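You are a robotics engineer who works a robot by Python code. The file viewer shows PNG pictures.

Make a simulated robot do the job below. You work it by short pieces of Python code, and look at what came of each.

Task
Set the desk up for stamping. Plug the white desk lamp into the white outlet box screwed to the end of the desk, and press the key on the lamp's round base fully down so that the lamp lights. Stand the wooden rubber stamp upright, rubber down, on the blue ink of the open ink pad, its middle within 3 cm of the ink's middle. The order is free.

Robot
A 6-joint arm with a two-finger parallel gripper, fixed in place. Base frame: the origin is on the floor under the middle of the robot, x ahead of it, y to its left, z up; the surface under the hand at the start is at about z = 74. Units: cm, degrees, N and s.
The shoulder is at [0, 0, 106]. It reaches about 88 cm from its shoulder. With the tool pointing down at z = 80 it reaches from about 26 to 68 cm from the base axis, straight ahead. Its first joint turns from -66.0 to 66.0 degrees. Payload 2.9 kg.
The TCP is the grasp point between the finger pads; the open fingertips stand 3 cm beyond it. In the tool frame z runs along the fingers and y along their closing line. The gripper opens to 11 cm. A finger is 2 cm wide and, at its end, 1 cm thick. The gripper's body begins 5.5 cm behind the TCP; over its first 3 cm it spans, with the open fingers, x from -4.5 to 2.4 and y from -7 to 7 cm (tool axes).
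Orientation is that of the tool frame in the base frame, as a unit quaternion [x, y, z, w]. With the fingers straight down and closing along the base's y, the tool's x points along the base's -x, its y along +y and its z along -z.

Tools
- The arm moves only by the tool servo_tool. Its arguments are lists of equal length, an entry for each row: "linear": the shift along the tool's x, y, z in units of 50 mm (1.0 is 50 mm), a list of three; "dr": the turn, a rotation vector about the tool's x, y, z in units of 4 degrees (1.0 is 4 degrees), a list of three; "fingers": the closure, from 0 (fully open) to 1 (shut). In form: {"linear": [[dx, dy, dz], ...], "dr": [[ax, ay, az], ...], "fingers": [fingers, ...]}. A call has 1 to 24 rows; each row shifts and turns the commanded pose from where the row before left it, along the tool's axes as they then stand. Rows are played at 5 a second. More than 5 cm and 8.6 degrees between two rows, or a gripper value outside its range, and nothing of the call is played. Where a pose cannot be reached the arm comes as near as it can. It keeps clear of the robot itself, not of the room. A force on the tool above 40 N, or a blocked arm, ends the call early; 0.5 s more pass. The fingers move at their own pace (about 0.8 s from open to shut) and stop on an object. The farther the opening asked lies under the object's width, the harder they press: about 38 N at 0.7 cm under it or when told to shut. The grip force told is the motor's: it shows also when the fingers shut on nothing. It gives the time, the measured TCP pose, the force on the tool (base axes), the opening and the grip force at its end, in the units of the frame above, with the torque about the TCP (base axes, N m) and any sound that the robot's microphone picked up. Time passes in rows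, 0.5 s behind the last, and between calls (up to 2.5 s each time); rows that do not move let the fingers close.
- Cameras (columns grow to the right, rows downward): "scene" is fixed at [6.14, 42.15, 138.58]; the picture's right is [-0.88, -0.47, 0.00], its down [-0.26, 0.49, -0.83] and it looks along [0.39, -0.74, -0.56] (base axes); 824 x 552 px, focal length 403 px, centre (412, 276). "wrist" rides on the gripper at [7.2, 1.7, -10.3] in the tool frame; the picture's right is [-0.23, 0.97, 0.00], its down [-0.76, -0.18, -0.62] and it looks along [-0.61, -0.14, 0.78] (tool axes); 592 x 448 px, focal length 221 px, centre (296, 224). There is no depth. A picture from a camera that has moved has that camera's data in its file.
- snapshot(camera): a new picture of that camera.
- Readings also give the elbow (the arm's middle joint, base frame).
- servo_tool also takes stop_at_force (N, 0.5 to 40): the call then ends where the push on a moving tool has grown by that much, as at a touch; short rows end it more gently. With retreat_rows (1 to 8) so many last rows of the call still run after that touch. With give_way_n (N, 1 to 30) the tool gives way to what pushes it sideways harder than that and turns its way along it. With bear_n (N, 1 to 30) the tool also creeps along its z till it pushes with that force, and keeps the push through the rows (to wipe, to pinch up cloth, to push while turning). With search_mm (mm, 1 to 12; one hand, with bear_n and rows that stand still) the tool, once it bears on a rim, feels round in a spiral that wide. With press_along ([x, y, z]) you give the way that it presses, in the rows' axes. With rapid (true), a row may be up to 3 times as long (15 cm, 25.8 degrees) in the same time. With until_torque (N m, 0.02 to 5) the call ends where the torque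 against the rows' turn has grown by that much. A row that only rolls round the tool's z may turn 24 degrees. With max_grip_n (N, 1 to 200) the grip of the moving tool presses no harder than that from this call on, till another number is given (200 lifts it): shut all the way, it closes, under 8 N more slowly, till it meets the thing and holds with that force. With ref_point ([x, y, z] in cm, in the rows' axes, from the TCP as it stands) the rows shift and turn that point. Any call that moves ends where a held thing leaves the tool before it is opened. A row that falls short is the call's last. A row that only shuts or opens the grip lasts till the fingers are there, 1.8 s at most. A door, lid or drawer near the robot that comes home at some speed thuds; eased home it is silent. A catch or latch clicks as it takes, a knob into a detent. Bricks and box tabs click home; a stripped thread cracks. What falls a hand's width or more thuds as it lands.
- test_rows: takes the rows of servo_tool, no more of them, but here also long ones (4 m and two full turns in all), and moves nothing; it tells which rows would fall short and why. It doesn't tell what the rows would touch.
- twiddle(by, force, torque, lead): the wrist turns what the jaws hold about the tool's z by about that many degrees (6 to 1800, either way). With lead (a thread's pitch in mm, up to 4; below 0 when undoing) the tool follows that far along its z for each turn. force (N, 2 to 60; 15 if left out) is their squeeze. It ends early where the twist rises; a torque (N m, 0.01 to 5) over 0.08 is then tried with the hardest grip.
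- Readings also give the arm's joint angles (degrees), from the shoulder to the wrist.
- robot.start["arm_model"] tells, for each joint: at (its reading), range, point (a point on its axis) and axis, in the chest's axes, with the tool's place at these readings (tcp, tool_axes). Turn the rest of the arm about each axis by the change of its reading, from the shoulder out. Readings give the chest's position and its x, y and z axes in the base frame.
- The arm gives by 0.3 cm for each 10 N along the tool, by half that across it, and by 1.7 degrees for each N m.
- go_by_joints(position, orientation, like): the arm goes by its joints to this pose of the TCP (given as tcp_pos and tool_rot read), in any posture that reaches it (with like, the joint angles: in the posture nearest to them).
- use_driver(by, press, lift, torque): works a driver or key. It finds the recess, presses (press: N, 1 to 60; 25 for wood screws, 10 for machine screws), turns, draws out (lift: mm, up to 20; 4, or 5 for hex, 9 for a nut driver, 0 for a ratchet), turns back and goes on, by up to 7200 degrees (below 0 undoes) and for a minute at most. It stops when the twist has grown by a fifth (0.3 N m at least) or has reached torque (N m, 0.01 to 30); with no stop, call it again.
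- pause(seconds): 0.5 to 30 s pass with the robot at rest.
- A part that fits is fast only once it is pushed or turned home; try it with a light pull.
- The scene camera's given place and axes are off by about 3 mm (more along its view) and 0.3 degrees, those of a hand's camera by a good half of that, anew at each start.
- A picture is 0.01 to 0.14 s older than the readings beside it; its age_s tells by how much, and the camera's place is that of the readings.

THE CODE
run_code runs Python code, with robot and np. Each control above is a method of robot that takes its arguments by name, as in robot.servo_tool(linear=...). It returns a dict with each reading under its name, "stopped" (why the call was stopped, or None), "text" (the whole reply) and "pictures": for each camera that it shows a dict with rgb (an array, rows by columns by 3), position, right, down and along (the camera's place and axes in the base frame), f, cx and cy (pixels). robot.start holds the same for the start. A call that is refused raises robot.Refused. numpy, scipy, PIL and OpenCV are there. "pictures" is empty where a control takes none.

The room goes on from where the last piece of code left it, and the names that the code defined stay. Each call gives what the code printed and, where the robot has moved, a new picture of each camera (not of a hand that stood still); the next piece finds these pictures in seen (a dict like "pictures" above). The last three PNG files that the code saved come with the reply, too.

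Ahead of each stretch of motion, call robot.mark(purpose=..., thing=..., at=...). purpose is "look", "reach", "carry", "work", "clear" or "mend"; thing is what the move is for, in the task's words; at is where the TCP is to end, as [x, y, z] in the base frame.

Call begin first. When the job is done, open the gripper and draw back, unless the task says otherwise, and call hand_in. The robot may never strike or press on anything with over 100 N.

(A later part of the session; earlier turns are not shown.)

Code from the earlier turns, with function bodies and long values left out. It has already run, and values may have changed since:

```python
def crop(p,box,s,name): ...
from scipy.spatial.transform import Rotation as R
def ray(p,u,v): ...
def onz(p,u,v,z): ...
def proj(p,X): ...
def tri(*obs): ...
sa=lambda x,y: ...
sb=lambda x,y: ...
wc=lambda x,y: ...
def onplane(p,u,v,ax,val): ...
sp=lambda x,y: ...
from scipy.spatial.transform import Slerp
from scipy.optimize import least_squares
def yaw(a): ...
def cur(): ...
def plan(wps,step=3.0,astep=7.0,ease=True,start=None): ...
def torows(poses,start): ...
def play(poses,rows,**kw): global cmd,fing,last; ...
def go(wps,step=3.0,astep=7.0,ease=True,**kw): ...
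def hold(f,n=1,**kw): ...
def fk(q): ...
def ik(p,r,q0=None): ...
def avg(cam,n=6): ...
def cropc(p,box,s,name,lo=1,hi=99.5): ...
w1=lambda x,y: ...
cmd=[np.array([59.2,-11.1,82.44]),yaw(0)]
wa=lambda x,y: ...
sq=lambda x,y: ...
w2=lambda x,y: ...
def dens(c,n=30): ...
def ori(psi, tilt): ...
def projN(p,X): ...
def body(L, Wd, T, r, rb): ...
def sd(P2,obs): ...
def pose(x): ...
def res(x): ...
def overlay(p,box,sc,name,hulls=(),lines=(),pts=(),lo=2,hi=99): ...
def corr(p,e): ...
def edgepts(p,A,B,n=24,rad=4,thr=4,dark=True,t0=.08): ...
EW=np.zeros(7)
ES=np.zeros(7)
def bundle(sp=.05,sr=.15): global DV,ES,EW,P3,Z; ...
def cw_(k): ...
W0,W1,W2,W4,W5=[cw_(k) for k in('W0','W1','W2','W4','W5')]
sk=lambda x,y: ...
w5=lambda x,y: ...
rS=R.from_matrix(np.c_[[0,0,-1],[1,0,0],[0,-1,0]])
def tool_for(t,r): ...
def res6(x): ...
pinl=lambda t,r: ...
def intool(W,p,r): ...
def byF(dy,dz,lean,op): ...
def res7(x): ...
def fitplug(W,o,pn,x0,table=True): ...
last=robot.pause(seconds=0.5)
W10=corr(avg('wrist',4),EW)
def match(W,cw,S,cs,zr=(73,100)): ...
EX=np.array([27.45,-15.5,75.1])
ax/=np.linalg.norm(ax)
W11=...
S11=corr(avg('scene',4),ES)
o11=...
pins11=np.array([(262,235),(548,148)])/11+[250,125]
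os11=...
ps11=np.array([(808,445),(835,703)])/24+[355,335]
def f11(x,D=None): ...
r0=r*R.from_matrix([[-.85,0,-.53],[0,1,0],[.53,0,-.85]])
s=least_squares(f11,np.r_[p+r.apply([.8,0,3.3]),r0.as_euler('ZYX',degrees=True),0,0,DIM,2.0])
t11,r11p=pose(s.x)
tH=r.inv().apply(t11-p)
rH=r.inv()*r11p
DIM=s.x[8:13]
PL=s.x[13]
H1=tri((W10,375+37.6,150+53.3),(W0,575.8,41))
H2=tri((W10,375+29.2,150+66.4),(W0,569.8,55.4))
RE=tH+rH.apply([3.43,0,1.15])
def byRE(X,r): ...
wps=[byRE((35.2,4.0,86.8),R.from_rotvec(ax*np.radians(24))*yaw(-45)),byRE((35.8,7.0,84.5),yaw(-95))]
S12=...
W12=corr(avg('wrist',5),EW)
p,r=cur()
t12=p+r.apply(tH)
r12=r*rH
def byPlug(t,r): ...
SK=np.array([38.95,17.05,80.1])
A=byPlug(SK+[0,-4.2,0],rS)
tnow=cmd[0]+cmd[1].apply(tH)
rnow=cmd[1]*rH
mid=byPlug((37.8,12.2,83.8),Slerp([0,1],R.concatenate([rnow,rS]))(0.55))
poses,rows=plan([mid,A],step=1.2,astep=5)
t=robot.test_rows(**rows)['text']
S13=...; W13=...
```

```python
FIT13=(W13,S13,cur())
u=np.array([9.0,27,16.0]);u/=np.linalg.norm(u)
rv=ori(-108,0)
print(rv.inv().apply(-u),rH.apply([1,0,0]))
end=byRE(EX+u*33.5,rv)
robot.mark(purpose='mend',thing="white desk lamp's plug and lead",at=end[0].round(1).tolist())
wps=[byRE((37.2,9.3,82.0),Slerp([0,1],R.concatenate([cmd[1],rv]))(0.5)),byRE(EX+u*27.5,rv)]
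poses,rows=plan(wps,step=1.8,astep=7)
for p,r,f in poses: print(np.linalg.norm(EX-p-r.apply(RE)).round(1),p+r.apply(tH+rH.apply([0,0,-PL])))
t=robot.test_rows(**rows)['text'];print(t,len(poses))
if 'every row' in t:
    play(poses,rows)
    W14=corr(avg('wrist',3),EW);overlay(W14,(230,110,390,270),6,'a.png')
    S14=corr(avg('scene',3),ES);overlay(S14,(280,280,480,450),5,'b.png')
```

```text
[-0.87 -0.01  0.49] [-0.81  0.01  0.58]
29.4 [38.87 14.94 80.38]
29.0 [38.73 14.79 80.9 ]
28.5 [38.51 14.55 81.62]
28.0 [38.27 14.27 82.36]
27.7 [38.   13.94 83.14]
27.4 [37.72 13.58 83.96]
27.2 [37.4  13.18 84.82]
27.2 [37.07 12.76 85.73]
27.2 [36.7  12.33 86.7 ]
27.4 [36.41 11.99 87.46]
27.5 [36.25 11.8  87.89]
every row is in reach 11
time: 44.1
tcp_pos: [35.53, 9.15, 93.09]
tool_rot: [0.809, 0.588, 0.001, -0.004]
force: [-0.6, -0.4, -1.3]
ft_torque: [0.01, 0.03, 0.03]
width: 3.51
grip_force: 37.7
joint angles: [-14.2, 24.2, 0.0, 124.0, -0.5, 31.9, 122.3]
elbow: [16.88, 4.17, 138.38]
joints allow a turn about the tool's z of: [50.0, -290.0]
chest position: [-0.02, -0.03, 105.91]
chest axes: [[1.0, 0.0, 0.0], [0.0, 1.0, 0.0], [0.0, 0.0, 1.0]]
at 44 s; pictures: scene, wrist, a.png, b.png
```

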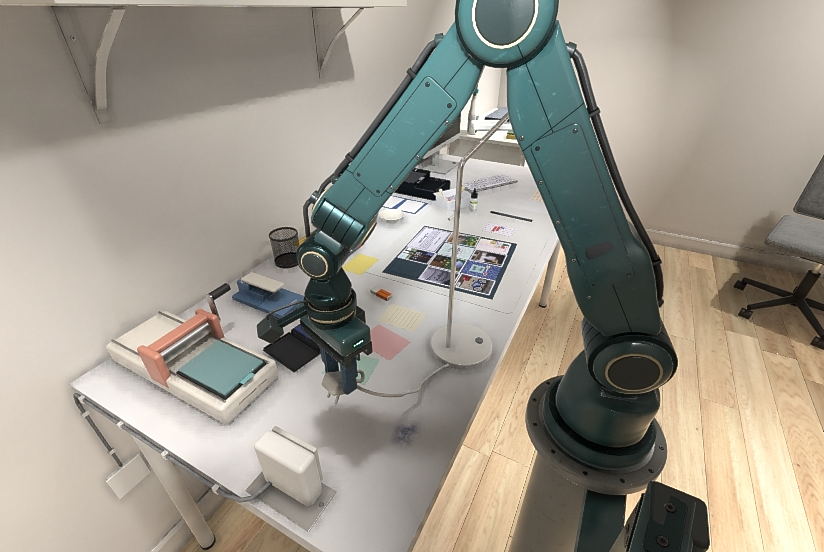

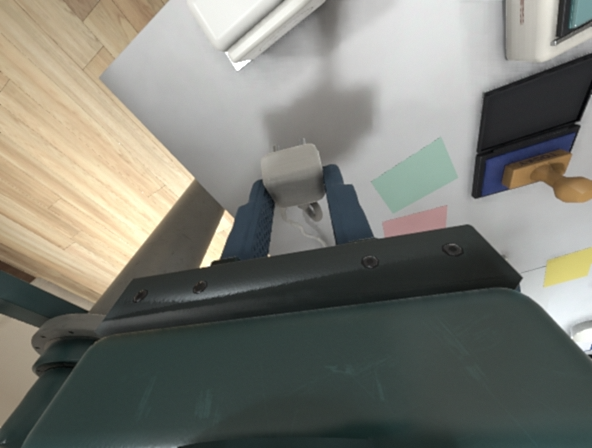

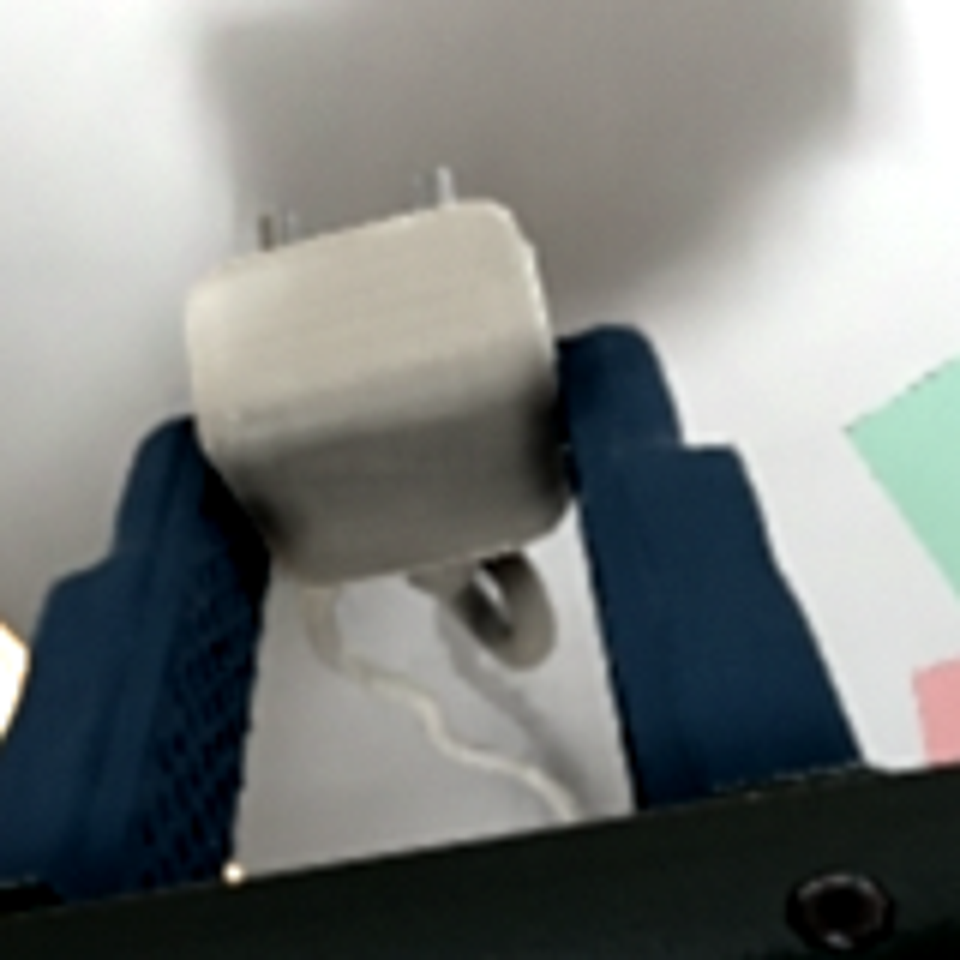

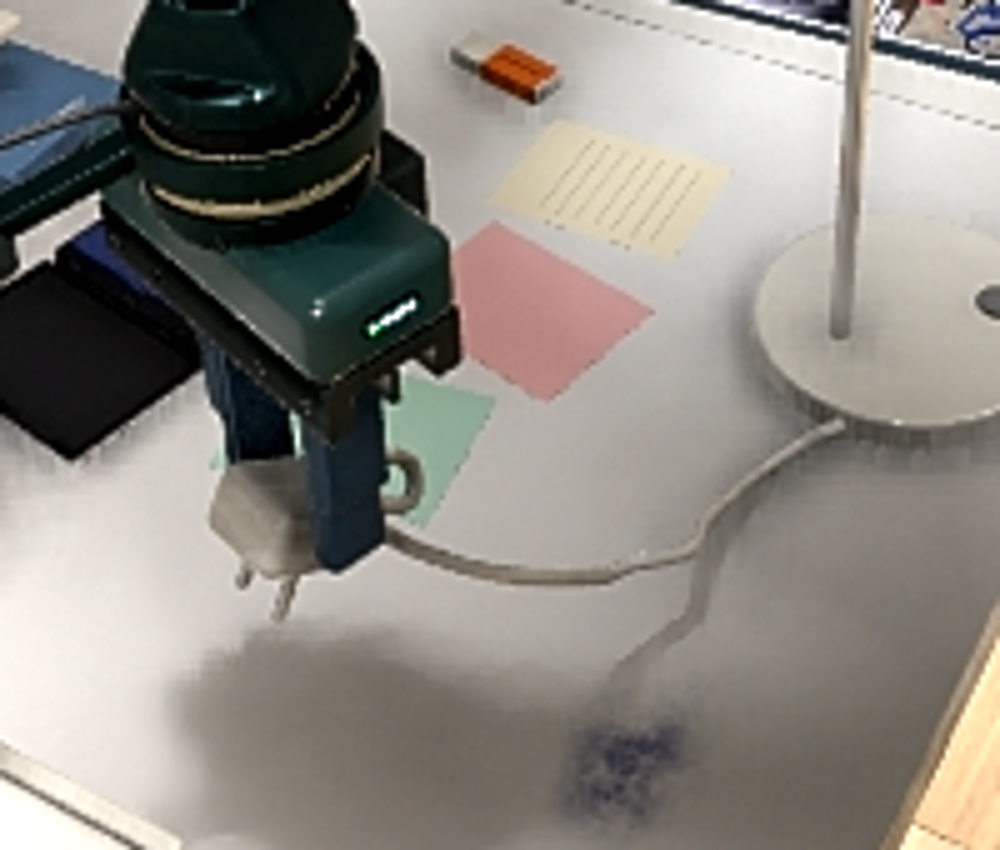

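```python
go([end],step=0.4,ease=False,stop_at_force=4.5)
print(np.linalg.norm(EX-cur()[0]-cur()[1].apply(RE)))
W15=corr(avg('wrist',3),EW);overlay(W15,(230,110,390,270),6,'a.png')
S15=corr(avg('scene',3),ES);overlay(S15,(280,280,480,450),5,'b.png')
```

```text
time: 46.7
tcp_pos: [36.3, 12.03, 94.71]
tool_rot: [0.808, 0.588, -0.002, -0.002]
force: [-0.6, -3.1, -2.7]
ft_torque: [-0.15, 0.05, 0.03]
width: 3.51
grip_force: 38.3
joint angles: [-18.2, 23.9, 0.0, 119.8, -0.2, 36.6, 126.1]
elbow: [16.6, 5.57, 138.67]
joints allow a turn about the tool's z of: [40.0, -290.0]
chest position: [-0.02, -0.03, 105.91]
chest axes: [[1.0, 0.0, 0.0], [0.0, 1.0, 0.0001], [0.0, -0.0001, 1.0]]
stopped in row 10: the force on the tool changed by as much as was asked; the commanded pose now lies on the row's line, as far along as the tool got
30.68109439668537
at 47 s; pictures: scene, wrist, a.png, b.png
```

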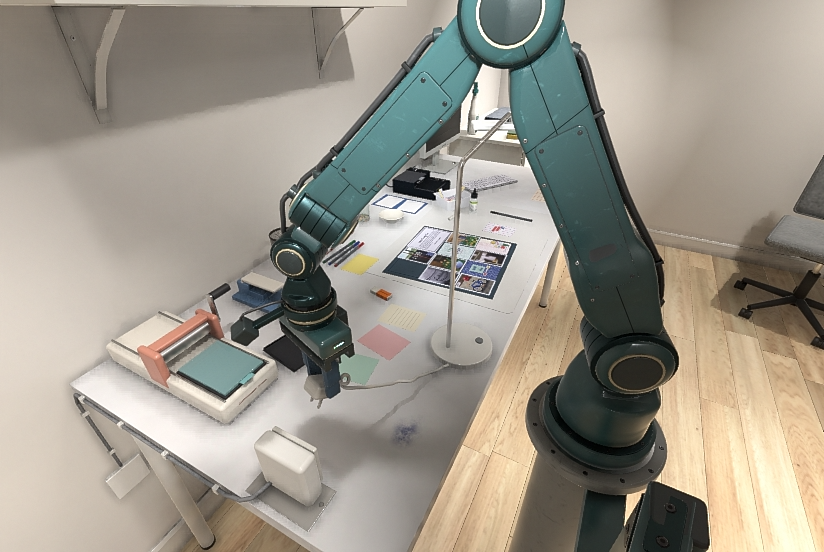

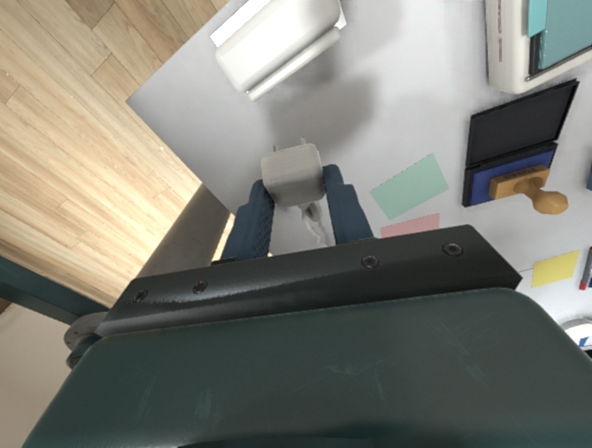

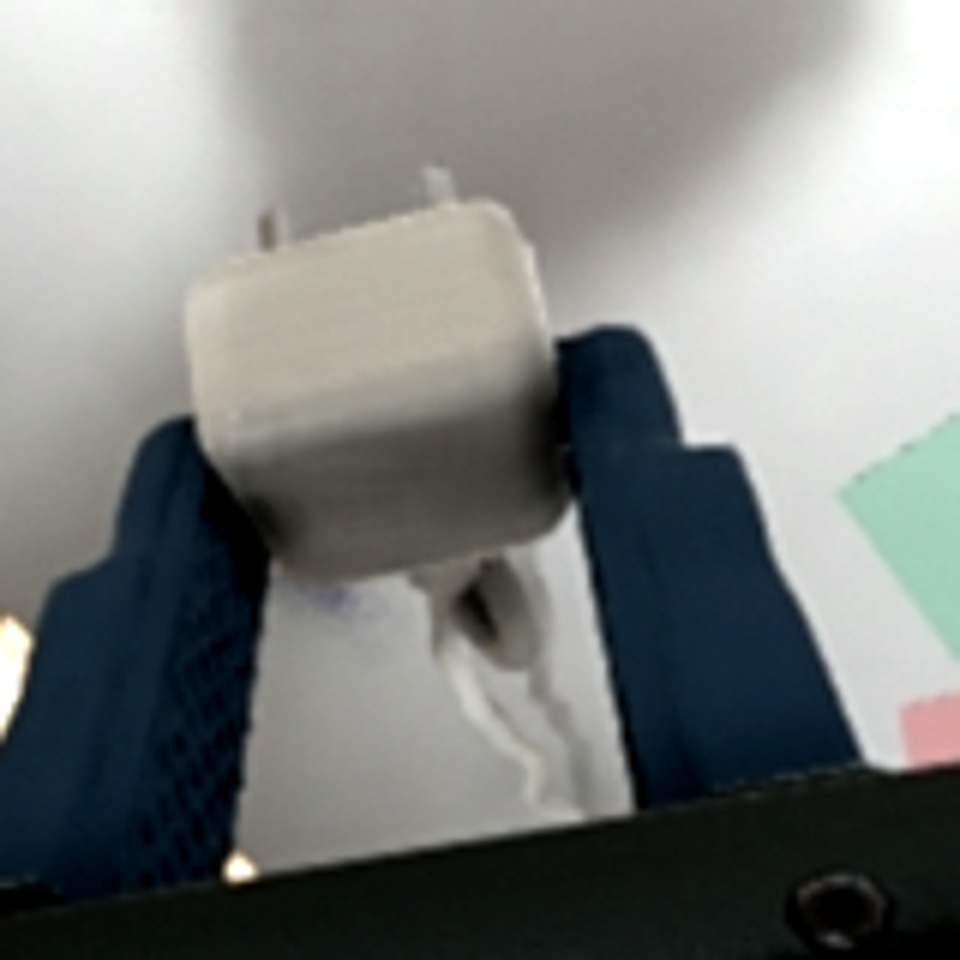

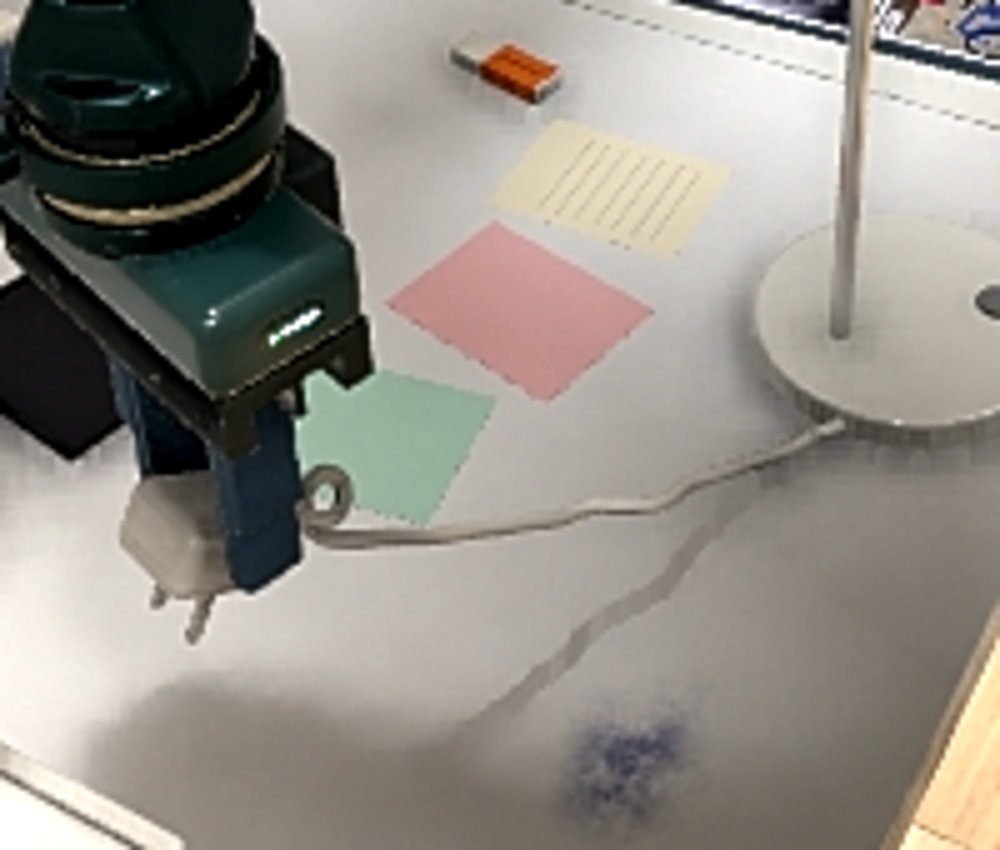

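```python
cmd=[cur()[0]+u*0.08,rv]
E0=cmd[0]+rv.apply(RE);bw=(rv*rH).apply([0,0,1])
for a in(40,60,75,90):
  for tw in (0,15):
    r=R.from_rotvec(u*np.radians(tw))*R.from_rotvec(-bw*np.radians(a))*rv;w=byRE(E0,r);q,e=ik(*w);print(a,tw,w[0],q,round(e,2),fk(q)[2][5],(r*rH).inv().apply(-u))
```

```text
40 0 [38.9  10.63 94.11] [ -5.48  36.03   0.   103.   -24.43  58.06 165.28] 0.0 [ 45.82   6.88 112.6 ] [0.78 0.62 0.11]
40 15 [39.59 10.82 93.4 ] [ -3.3   45.43   0.    92.18 -40.76  70.89 172.  ] 0.91 [ 50.11   6.82 109.56] [0.78 0.62 0.11]
60 0 [39.64  9.48 93.4 ] [  2.24  39.55   0.   104.94 -29.78  56.62 172.  ] 5.32 [ 45.75   1.19 109.26] [0.52 0.85 0.11]
60 15 [40.29  9.82 92.47] [  1.77  46.93   0.    97.91 -35.    67.71 172.  ] 7.57 [ 48.63   1.95 105.87] [0.52 0.85 0.11]
75 0 [39.87  8.54 92.77] [  9.22  41.58   0.   109.76 -31.72  52.85 172.  ] 10.45 [ 43.59  -3.88 106.2 ] [0.28 0.95 0.11]
75 15 [40.49  8.95 91.72] [  6.7   48.43   0.   101.93 -32.21  66.11 172.  ] 12.48 [ 46.97  -2.3  103.17] [0.28 0.95 0.11]
90 0 [39.8  7.6 92.1] [ 17.35  44.17   0.   116.27 -35.03  47.43 172.  ] 15.12 [ 39.69  -8.79 102.76] [0.03 0.99 0.11]
90 15 [40.38  8.05 91.  ] [ 12.7   50.06   0.   106.43 -30.37  64.48 172.  ] 17.25 [ 44.39  -6.9  100.5 ] [0.03 0.99 0.11]
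at 47 s; pictures: none, as the robot has not moved
```

```python
best=[]
for pit in (20,30,40):
  for rol in (0,10,20):
    for ya in (-155,-165,-175):
        r=R.from_euler('y',rol,degrees=True)*R.from_euler('x',pit,degrees=True)*yaw(ya);w=byRE(E0,r);q,e=ik(*w)
        if e<.01 and q[6]<169: print(pit,rol,ya,q,fk(q)[2][5],(r*rH).inv().apply(-u))
```

```text
20 0 -155 [ -0.21  25.41   0.   121.27 -23.52  31.   167.85] [ 37.68   2.53 113.71] [0.64 0.72 0.28]
30 0 -155 [  7.38  28.43   0.   121.76 -34.58  29.09 165.01] [ 37.68  -1.45 112.06] [0.55 0.72 0.42]
40 0 -155 [ 14.09  33.05   0.   121.42 -44.99  28.12 162.08] [ 37.68  -5.08 109.74] [0.45 0.71 0.55]
at 47 s; pictures: none, as the robot has not moved
```

```python
best=[]
for pit in (0,10,20,30):
  for rol in (-10,0,15,30,45):
    for ya in (-130,-140,-145,-150,-155,-160):
        r=R.from_euler('y',rol,degrees=True)*R.from_euler('x',pit,degrees=True)*yaw(ya);w=byRE(E0,r);q,e=ik(*w);d=(r*rH).inv().apply(-u)
        if e<.01 and q[6]<169.5: best.append((d[1]-.2*d[2],pit,rol,ya,q,fk(q)[2][5],d,w))
best.sort(key=lambda a:-a[0])
for b in best[:6]:print(b[:7])
poses,rows=plan([best[0][7]],step=1,astep=5)
t=robot.test_rows(**rows)['text'];print(t,len(poses))
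if 'every row' in t:
    play(poses,rows,stop_at_force=4)
    W16=corr(avg('wrist',3),EW);overlay(W16,(230,110,430,270),5,'a.png')
    S16=corr(avg('scene',3),ES);overlay(S16,(280,280,480,450),5,'b.png')
```

```text
(np.float64(0.6619999506171577), 0, 15, -150, array([-13.5 ,  33.15,   0.  , 105.49,  -6.18,  55.81, 168.17]), array([ 43.91,  11.19, 113.54]), array([ 0.76,  0.64, -0.09]))
(np.float64(0.6603027114916744), 20, 0, -155, array([ -0.21,  25.41,   0.  , 121.27, -23.52,  31.  , 167.85]), array([ 37.68,   2.53, 113.71]), array([0.64, 0.72, 0.28]))
(np.float64(0.6580060134159306), 0, 30, -140, array([-10.89,  42.82,   0.  ,  92.88, -18.86,  72.99, 167.54]), array([ 49.48,  11.49, 110.76]), array([ 0.76,  0.64, -0.11]))
(np.float64(0.6574472165197859), 20, -10, -160, array([ -0.38,  21.19,   0.  , 129.36, -21.02,  18.11, 167.2 ]), array([ 33.66,   2.37, 113.64]), array([0.61, 0.72, 0.32]))
(np.float64(0.6398445368306681), 30, 0, -155, array([  7.38,  28.43,   0.  , 121.76, -34.58,  29.09, 165.01]), array([ 37.68,  -1.45, 112.06]), array([0.55, 0.72, 0.42]))
(np.float64(0.637851909081981), 20, 15, -145, array([  0.34,  33.52,   0.  , 108.93, -30.86,  48.38, 168.72]), array([ 43.54,   2.82, 112.58]), array([0.68, 0.69, 0.24]))
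every row is in reach 11
time: 49.3
tcp_pos: [38.83, 11.13, 94.29]
tool_rot: [0.957, 0.259, -0.125, -0.033]
force: [-0.9, -2.0, -2.7]
ft_torque: [-0.1, -0.05, 0.12]
width: 3.51
grip_force: 38.1
joint angles: [-13.3, 33.1, 0.0, 105.6, -6.0, 55.7, 167.5]
elbow: [21.85, 5.48, 135.11]
joints allow a turn about the tool's z of: [0.0, -340.0]
chest position: [-0.02, -0.03, 105.91]
chest axes: [[1.0, 0.0, 0.0], [0.0, 1.0, 0.0001], [0.0, -0.0001, 1.0]]
at 49 s; pictures: scene, wrist, a.png, b.png
```

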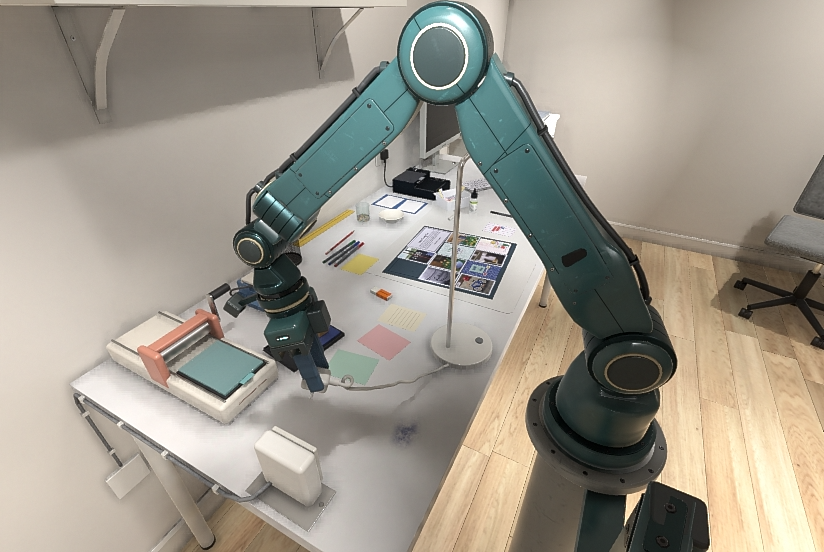

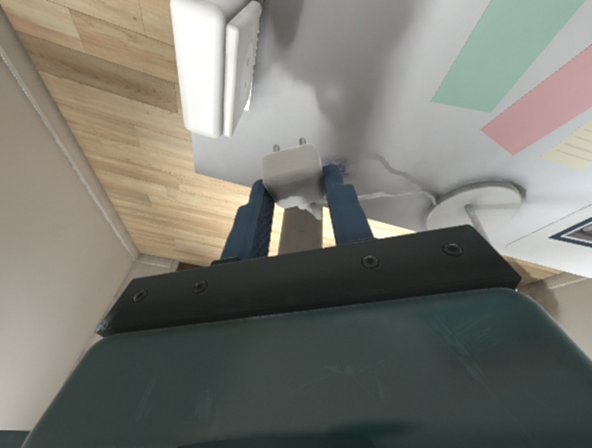

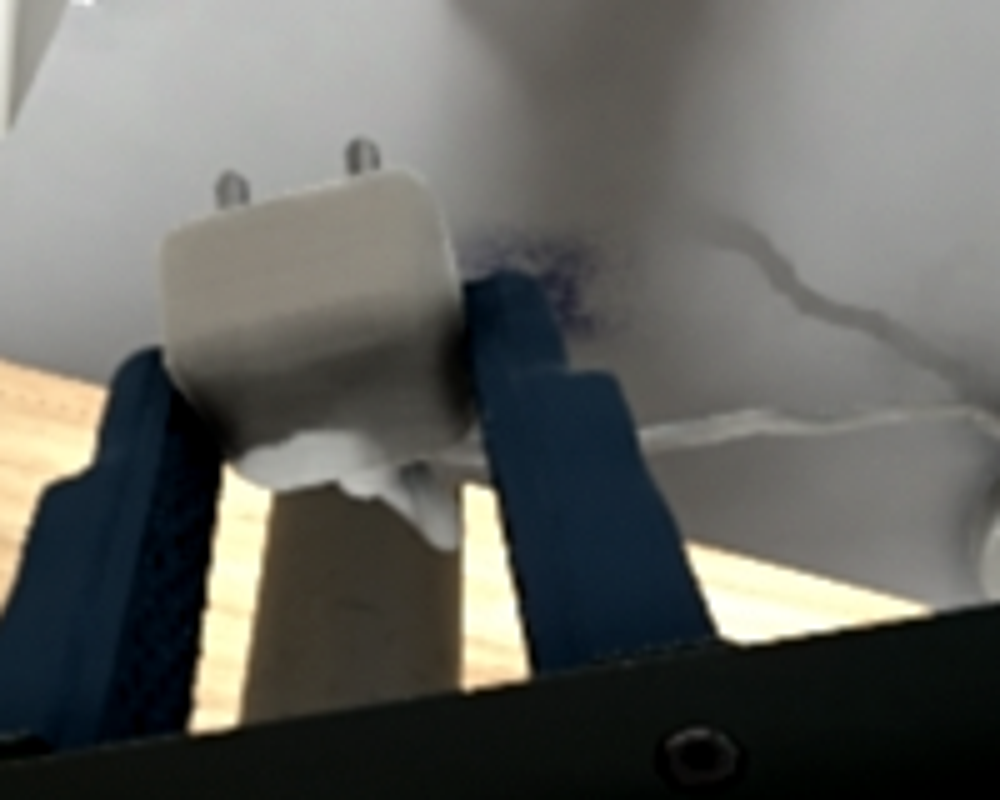

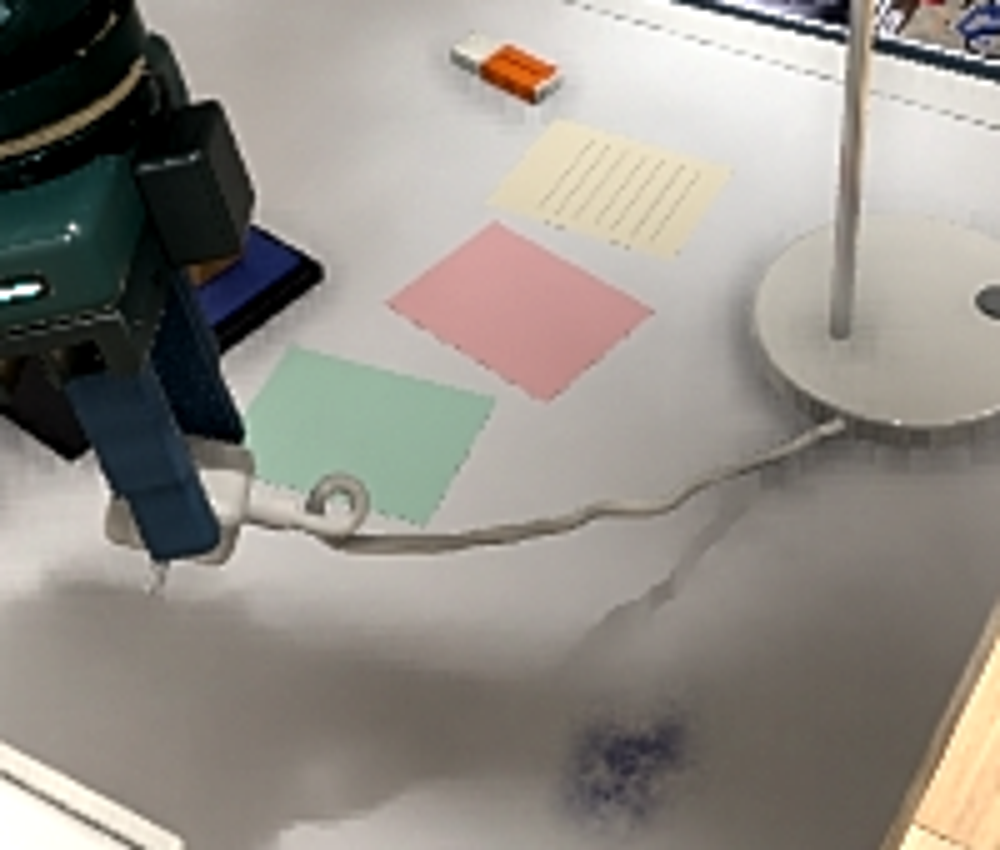

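```python
rk=cmd[1]
go([(cmd[0]+u*3.0,rk)],step=0.15,ease=False,stop_at_force=3.8)
if last['stopped']: cmd=[cur()[0]+u*0.12,rk]
print(np.linalg.norm(EX-cur()[0]-cur()[1].apply(RE)))
W17=corr(avg('wrist',3),EW);overlay(W17,(230,110,430,270),5,'a.png')
S17=corr(avg('scene',3),ES);overlay(S17,(280,300,500,450),5,'b.png')
```

```text
time: 52.3
tcp_pos: [39.24, 12.16, 94.73]
tool_rot: [0.957, 0.259, -0.125, -0.033]
force: [-1.4, -4.5, -3.4]
ft_torque: [-0.17, -0.08, 0.16]
width: 3.51
grip_force: 38.5
joint angles: [-14.5, 33.3, 0.0, 103.9, -6.5, 57.1, 169.2]
elbow: [21.87, 5.81, 135.09]
joints allow a turn about the tool's z of: [0.0, -340.0]
chest position: [-0.02, -0.04, 105.91]
chest axes: [[1.0, 0.0, 0.0], [0.0, 1.0, 0.0001], [0.0, -0.0001, 1.0]]
stopped in row 12: the force on the tool changed by as much as was asked; the commanded pose now lies on the row's line, as far along as the tool got
31.993759713196496
at 52 s; pictures: scene, wrist, a.png, b.png
```

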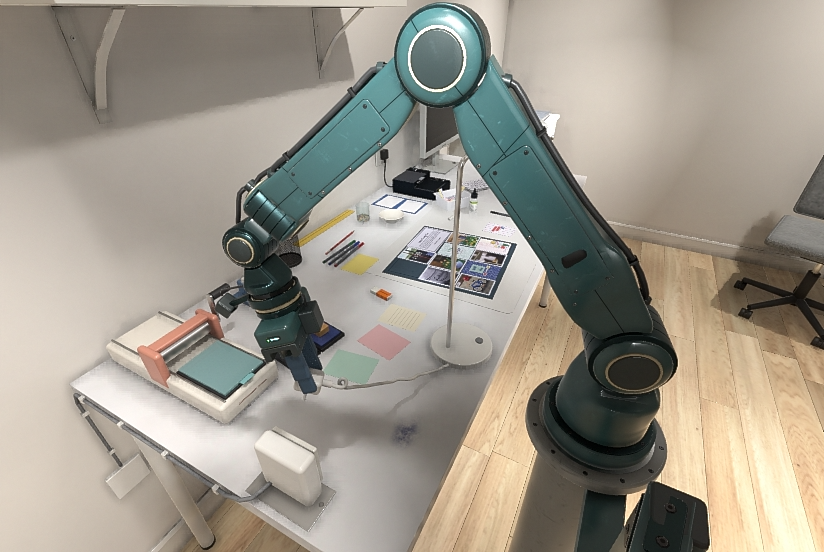

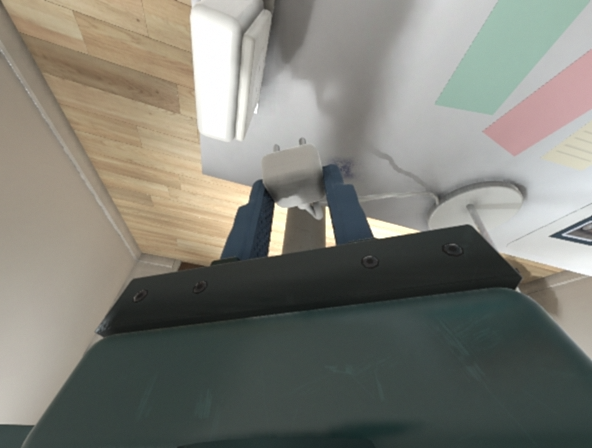

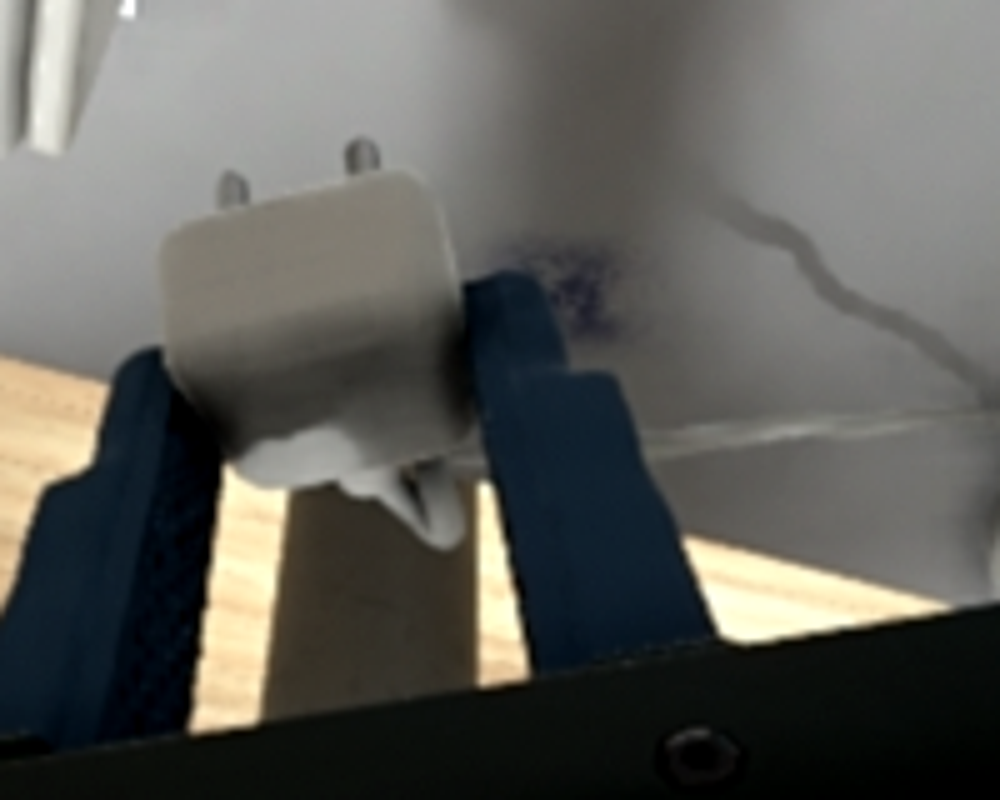

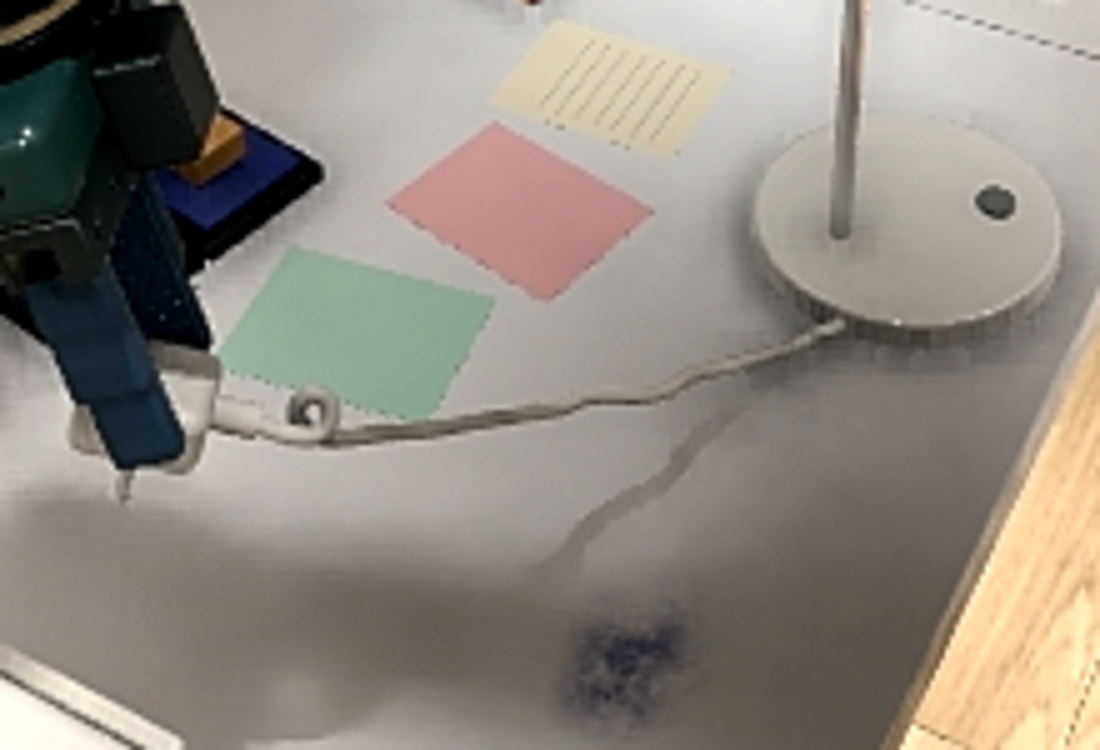

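```python
tI=np.array([28.68,-0.57,75.96]);rI=R.from_euler('ZYX',[26.1,29,0],degrees=True)
a_=np.radians(35.0);rH=R.from_matrix([[-np.cos(a_),0,-np.sin(a_)],[0,1,0],[np.sin(a_),0,-np.cos(a_)]])
put=byPlug(tI,rI);print(put[0],ik(*put,[0,40,0,140,0,0,-30]))
robot.mark(purpose='mend',thing="white desk lamp's plug and lead",at=put[0].round(1).tolist())
wps=[byRE((35.6,6.0,87.5),yaw(-100)),byRE((35.0,2.5,86.2),R.from_rotvec(ax*np.radians(15))*yaw(-45)),byRE((34.5,0.5,84.5),R.from_rotvec(ax*np.radians(15))*yaw(20)),byPlug(tI+[1.0,0.2,3.5],rI)]
poses,rows=plan(wps,step=2,astep=8.3)
print(len(poses))
q=None
for p,r,f in poses[::2]:
    q,e=ik(p,r,q);print(np.linalg.norm(EX-p-r.apply(RE)).round(1),q,round(e,2))
play(poses,rows)
W18=corr(avg('wrist',3),EW);overlay(W18,(230,110,390,260),6,'a.png')
S18=corr(avg('scene',3),ES);overlay(S18,(340,330,480,450),7,'b.png')
```

```text
[29.51 -0.18 79.59] (array([  2.88,  42.6 ,   0.  , 141.5 ,  -2.94,  -9.34, -29.33]), 8.911952396057119e-11)
27
31.6 [-14.68  32.86   0.   104.71  -5.71  56.08 165.94] 0.0
29.6 [-14.97  30.53   0.   110.58  -1.82  49.05 149.69] 0.0
27.8 [-14.56  28.1    0.   117.06   0.17  40.47 132.62] 0.0
26.3 [-13.23  26.04   0.   123.02   0.19  31.85 116.08] 0.0
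25.0 [-13.65  26.53   0.   124.     2.76  32.06  99.9 ] 0.0
23.9 [-15.28  27.51   0.   124.23   6.92  33.32  84.03] 0.0
23.0 [-17.24  28.39   0.   124.89  11.52  33.34  68.33] 0.0
22.3 [-18.42  29.01   0.   125.95  15.08  32.12  52.42] 0.0
21.7 [-16.85  28.93   0.   126.97  15.12  30.84  35.16] 0.0
21.0 [-15.11  28.85   0.   127.81  15.21  29.69  17.68] 0.0
20.4 [-13.51  28.92   0.   128.63  15.24  28.45   0.41] 0.0
19.8 [-11.42  28.78   0.   130.37  13.68  25.4  -14.53] 0.0
18.6 [ -3.26  31.07   0.   137.31   3.39   9.12 -21.44] 0.0
18.0 [  2.36  35.56   0.   140.71  -2.86  -1.55 -28.41] 0.0
time: 58.5
tcp_pos: [30.55, 0.17, 83.04]
tool_rot: [-0.226, 0.973, 0.012, 0.049]
force: [0.3, 0.8, -0.1]
ft_torque: [0.0, 0.01, 0.01]
width: 3.51
grip_force: 38.6
joint angles: [2.4, 35.8, 0.0, 140.6, -2.8, -1.4, -28.4]
elbow: [23.89, -0.97, 133.81]
joints allow a turn about the tool's z of: [200.0, -140.0]
chest position: [-0.02, -0.03, 105.91]
chest axes: [[1.0, 0.0, 0.0], [0.0, 1.0, 0.0], [0.0, 0.0, 1.0]]
at 59 s; pictures: scene, wrist, a.png, b.png
```

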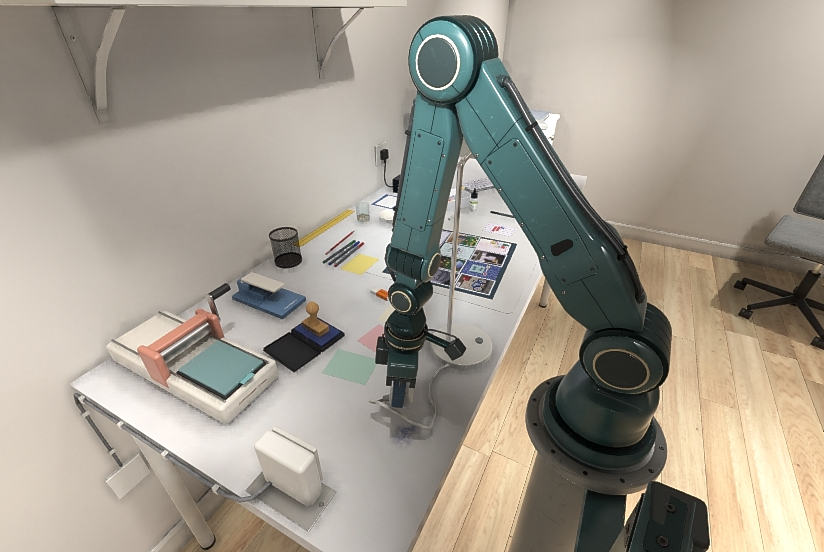

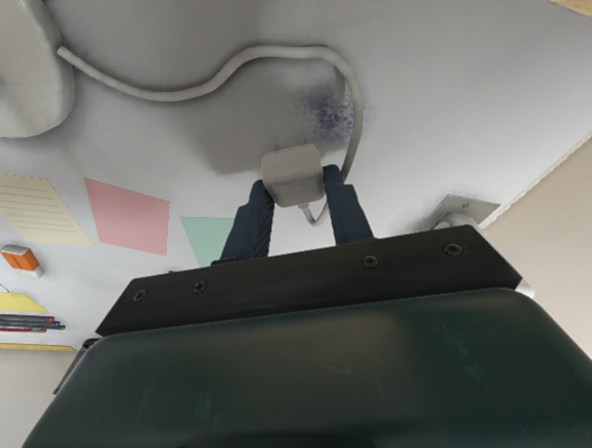

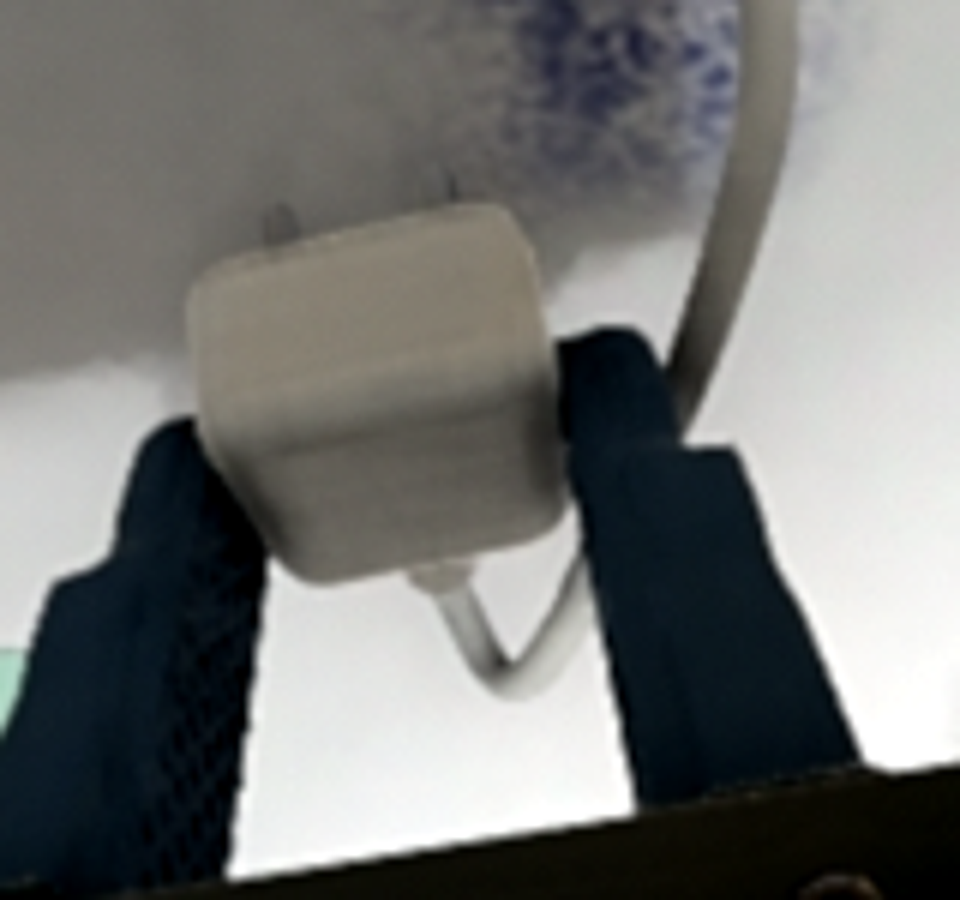

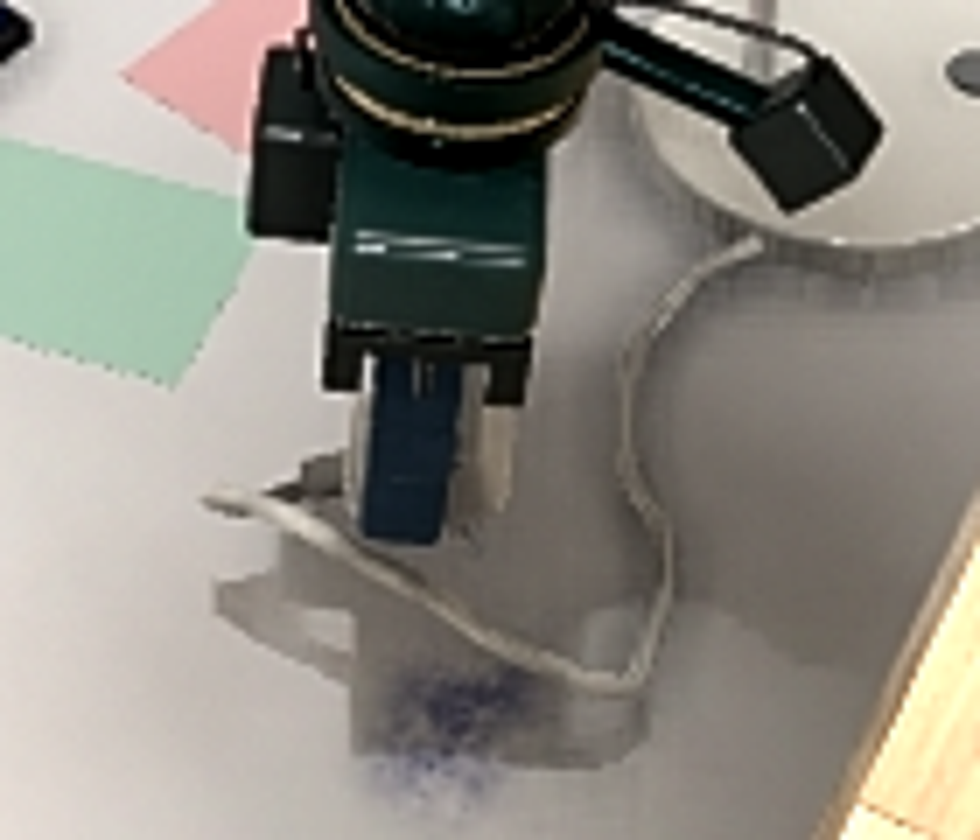

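```python
match(W18,np.array([(306,213),(314,223),(324,210),(346,172),(355,140),(359,105),(348,72),(325,53),(290,52),(255,52),(232,66),(205,88)]),S18,np.array([(300,485),(250,500),(210,497),(280,512),(380,570),(480,635),(560,672),(628,683),(655,620),(670,550),(630,470),(625,380),(680,295)])/7+[340,330])
rk=cmd[1]
go([(cmd[0]+[0,0,-3.8],rk)],step=0.35,ease=False,stop_at_force=2.5)
p,r=cur();print('pin tips',p+r.apply(tH+rH.apply([0,0,-PL])))
W19=corr(avg('wrist',3),EW);overlay(W19,(230,110,390,260),6,'a.png')
S19=corr(avg('scene',3),ES);overlay(S19,(340,330,480,450),7,'b.png')
```

```text
[306 213] [(1.2, array([34.67,  2.08, 78.18]), 'tool', array([-4.03, -0.11,  5.3 ])), (2.4, array([34.81,  2.12, 78.  ]), 'tool', array([-4.16, -0.13,  5.48]))]
[314 223] [(1.9, array([35.04,  2.85, 78.9 ]), 'tool', array([-4.77,  0.43,  4.64]))]
[324 210] [(0.0, array([32.38,  2.64, 80.48]), 'tool', array([-2.46,  1.41,  2.82])), (3.0, array([32.83,  2.96, 79.66]), 'tool', array([-2.92,  1.5 ,  3.69]))]
[346 172] [(4.2, array([29.28,  3.37, 79.66]), 'tool', array([0.07, 3.43, 3.39]))]
[355 140] [(4.9, array([27.32,  3.32, 79.03]), 'tool', array([1.91, 4.24, 3.84])), (11.0, array([24.62,  0.41, 86.53]), 'tool', array([ 4.84,  2.84, -4.  ]))]
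[359 105] [(5.7, array([25.54,  2.95, 78.34]), 'tool', array([3.72, 4.7 , 4.35])), (10.2, array([24.21,  0.83, 84.51]), 'tool', array([ 5.23,  3.39, -2.  ])), (11.9, array([23.55, -0.55, 88.68]), 'tool', array([ 6.  ,  2.45, -6.27]))]
[348  72] [(6.6, array([24.24,  1.94, 77.25]), 'tool', array([5.44, 4.36, 5.27])), (9.5, array([23.64,  0.61, 82.49]), 'tool', array([ 6.03,  3.44, -0.05]))]
[325  53] [(7.7, array([23.7 ,  0.33, 77.33]), 'tool', array([6.63, 3.15, 5.08])), (9.0, array([23.45, -0.14, 80.45]), 'tool', array([6.74, 2.85, 1.92]))]
[290  52] [(8.0, array([24.3 , -1.53, 75.42]), 'tool', array([7.1 , 1.22, 6.94]))]
[255  52] []
[232  66] [(9.4, array([26.01, -5.2 , 74.36]), 'tool', array([ 7.29, -2.83,  7.98]))]
[205  88] [(10.3, array([27.68, -6.97, 74.67]), 'tool', array([ 6.53, -5.15,  7.75])), (11.9, array([25.13, -4.32, 84.27]), 'tool', array([ 6.69, -1.64, -1.91]))]
time: 61.4
tcp_pos: [30.53, -0.1, 79.69]
tool_rot: [-0.225, 0.973, 0.013, 0.052]
force: [1.5, 0.1, 1.5]
ft_torque: [0.01, 0.04, 0.0]
width: 3.51
grip_force: 37.7
joint angles: [2.9, 42.7, 0.0, 139.9, -3.1, -7.9, -29.3]
elbow: [26.94, -1.41, 131.11]
joints allow a turn about the tool's z of: [200.0, -140.0]
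chest position: [-0.02, -0.03, 105.91]
chest axes: [[1.0, 0.0, 0.0], [0.0, 1.0, 0.0], [0.0, 0.0, 1.0]]
stopped in row 11: the force on the tool changed by as much as was asked; the commanded pose now lies on the row's line, as far along as the tool got
pin tips [28.77 -0.93 74.16]
at 61 s; pictures: scene, wrist, a.png, b.png
```

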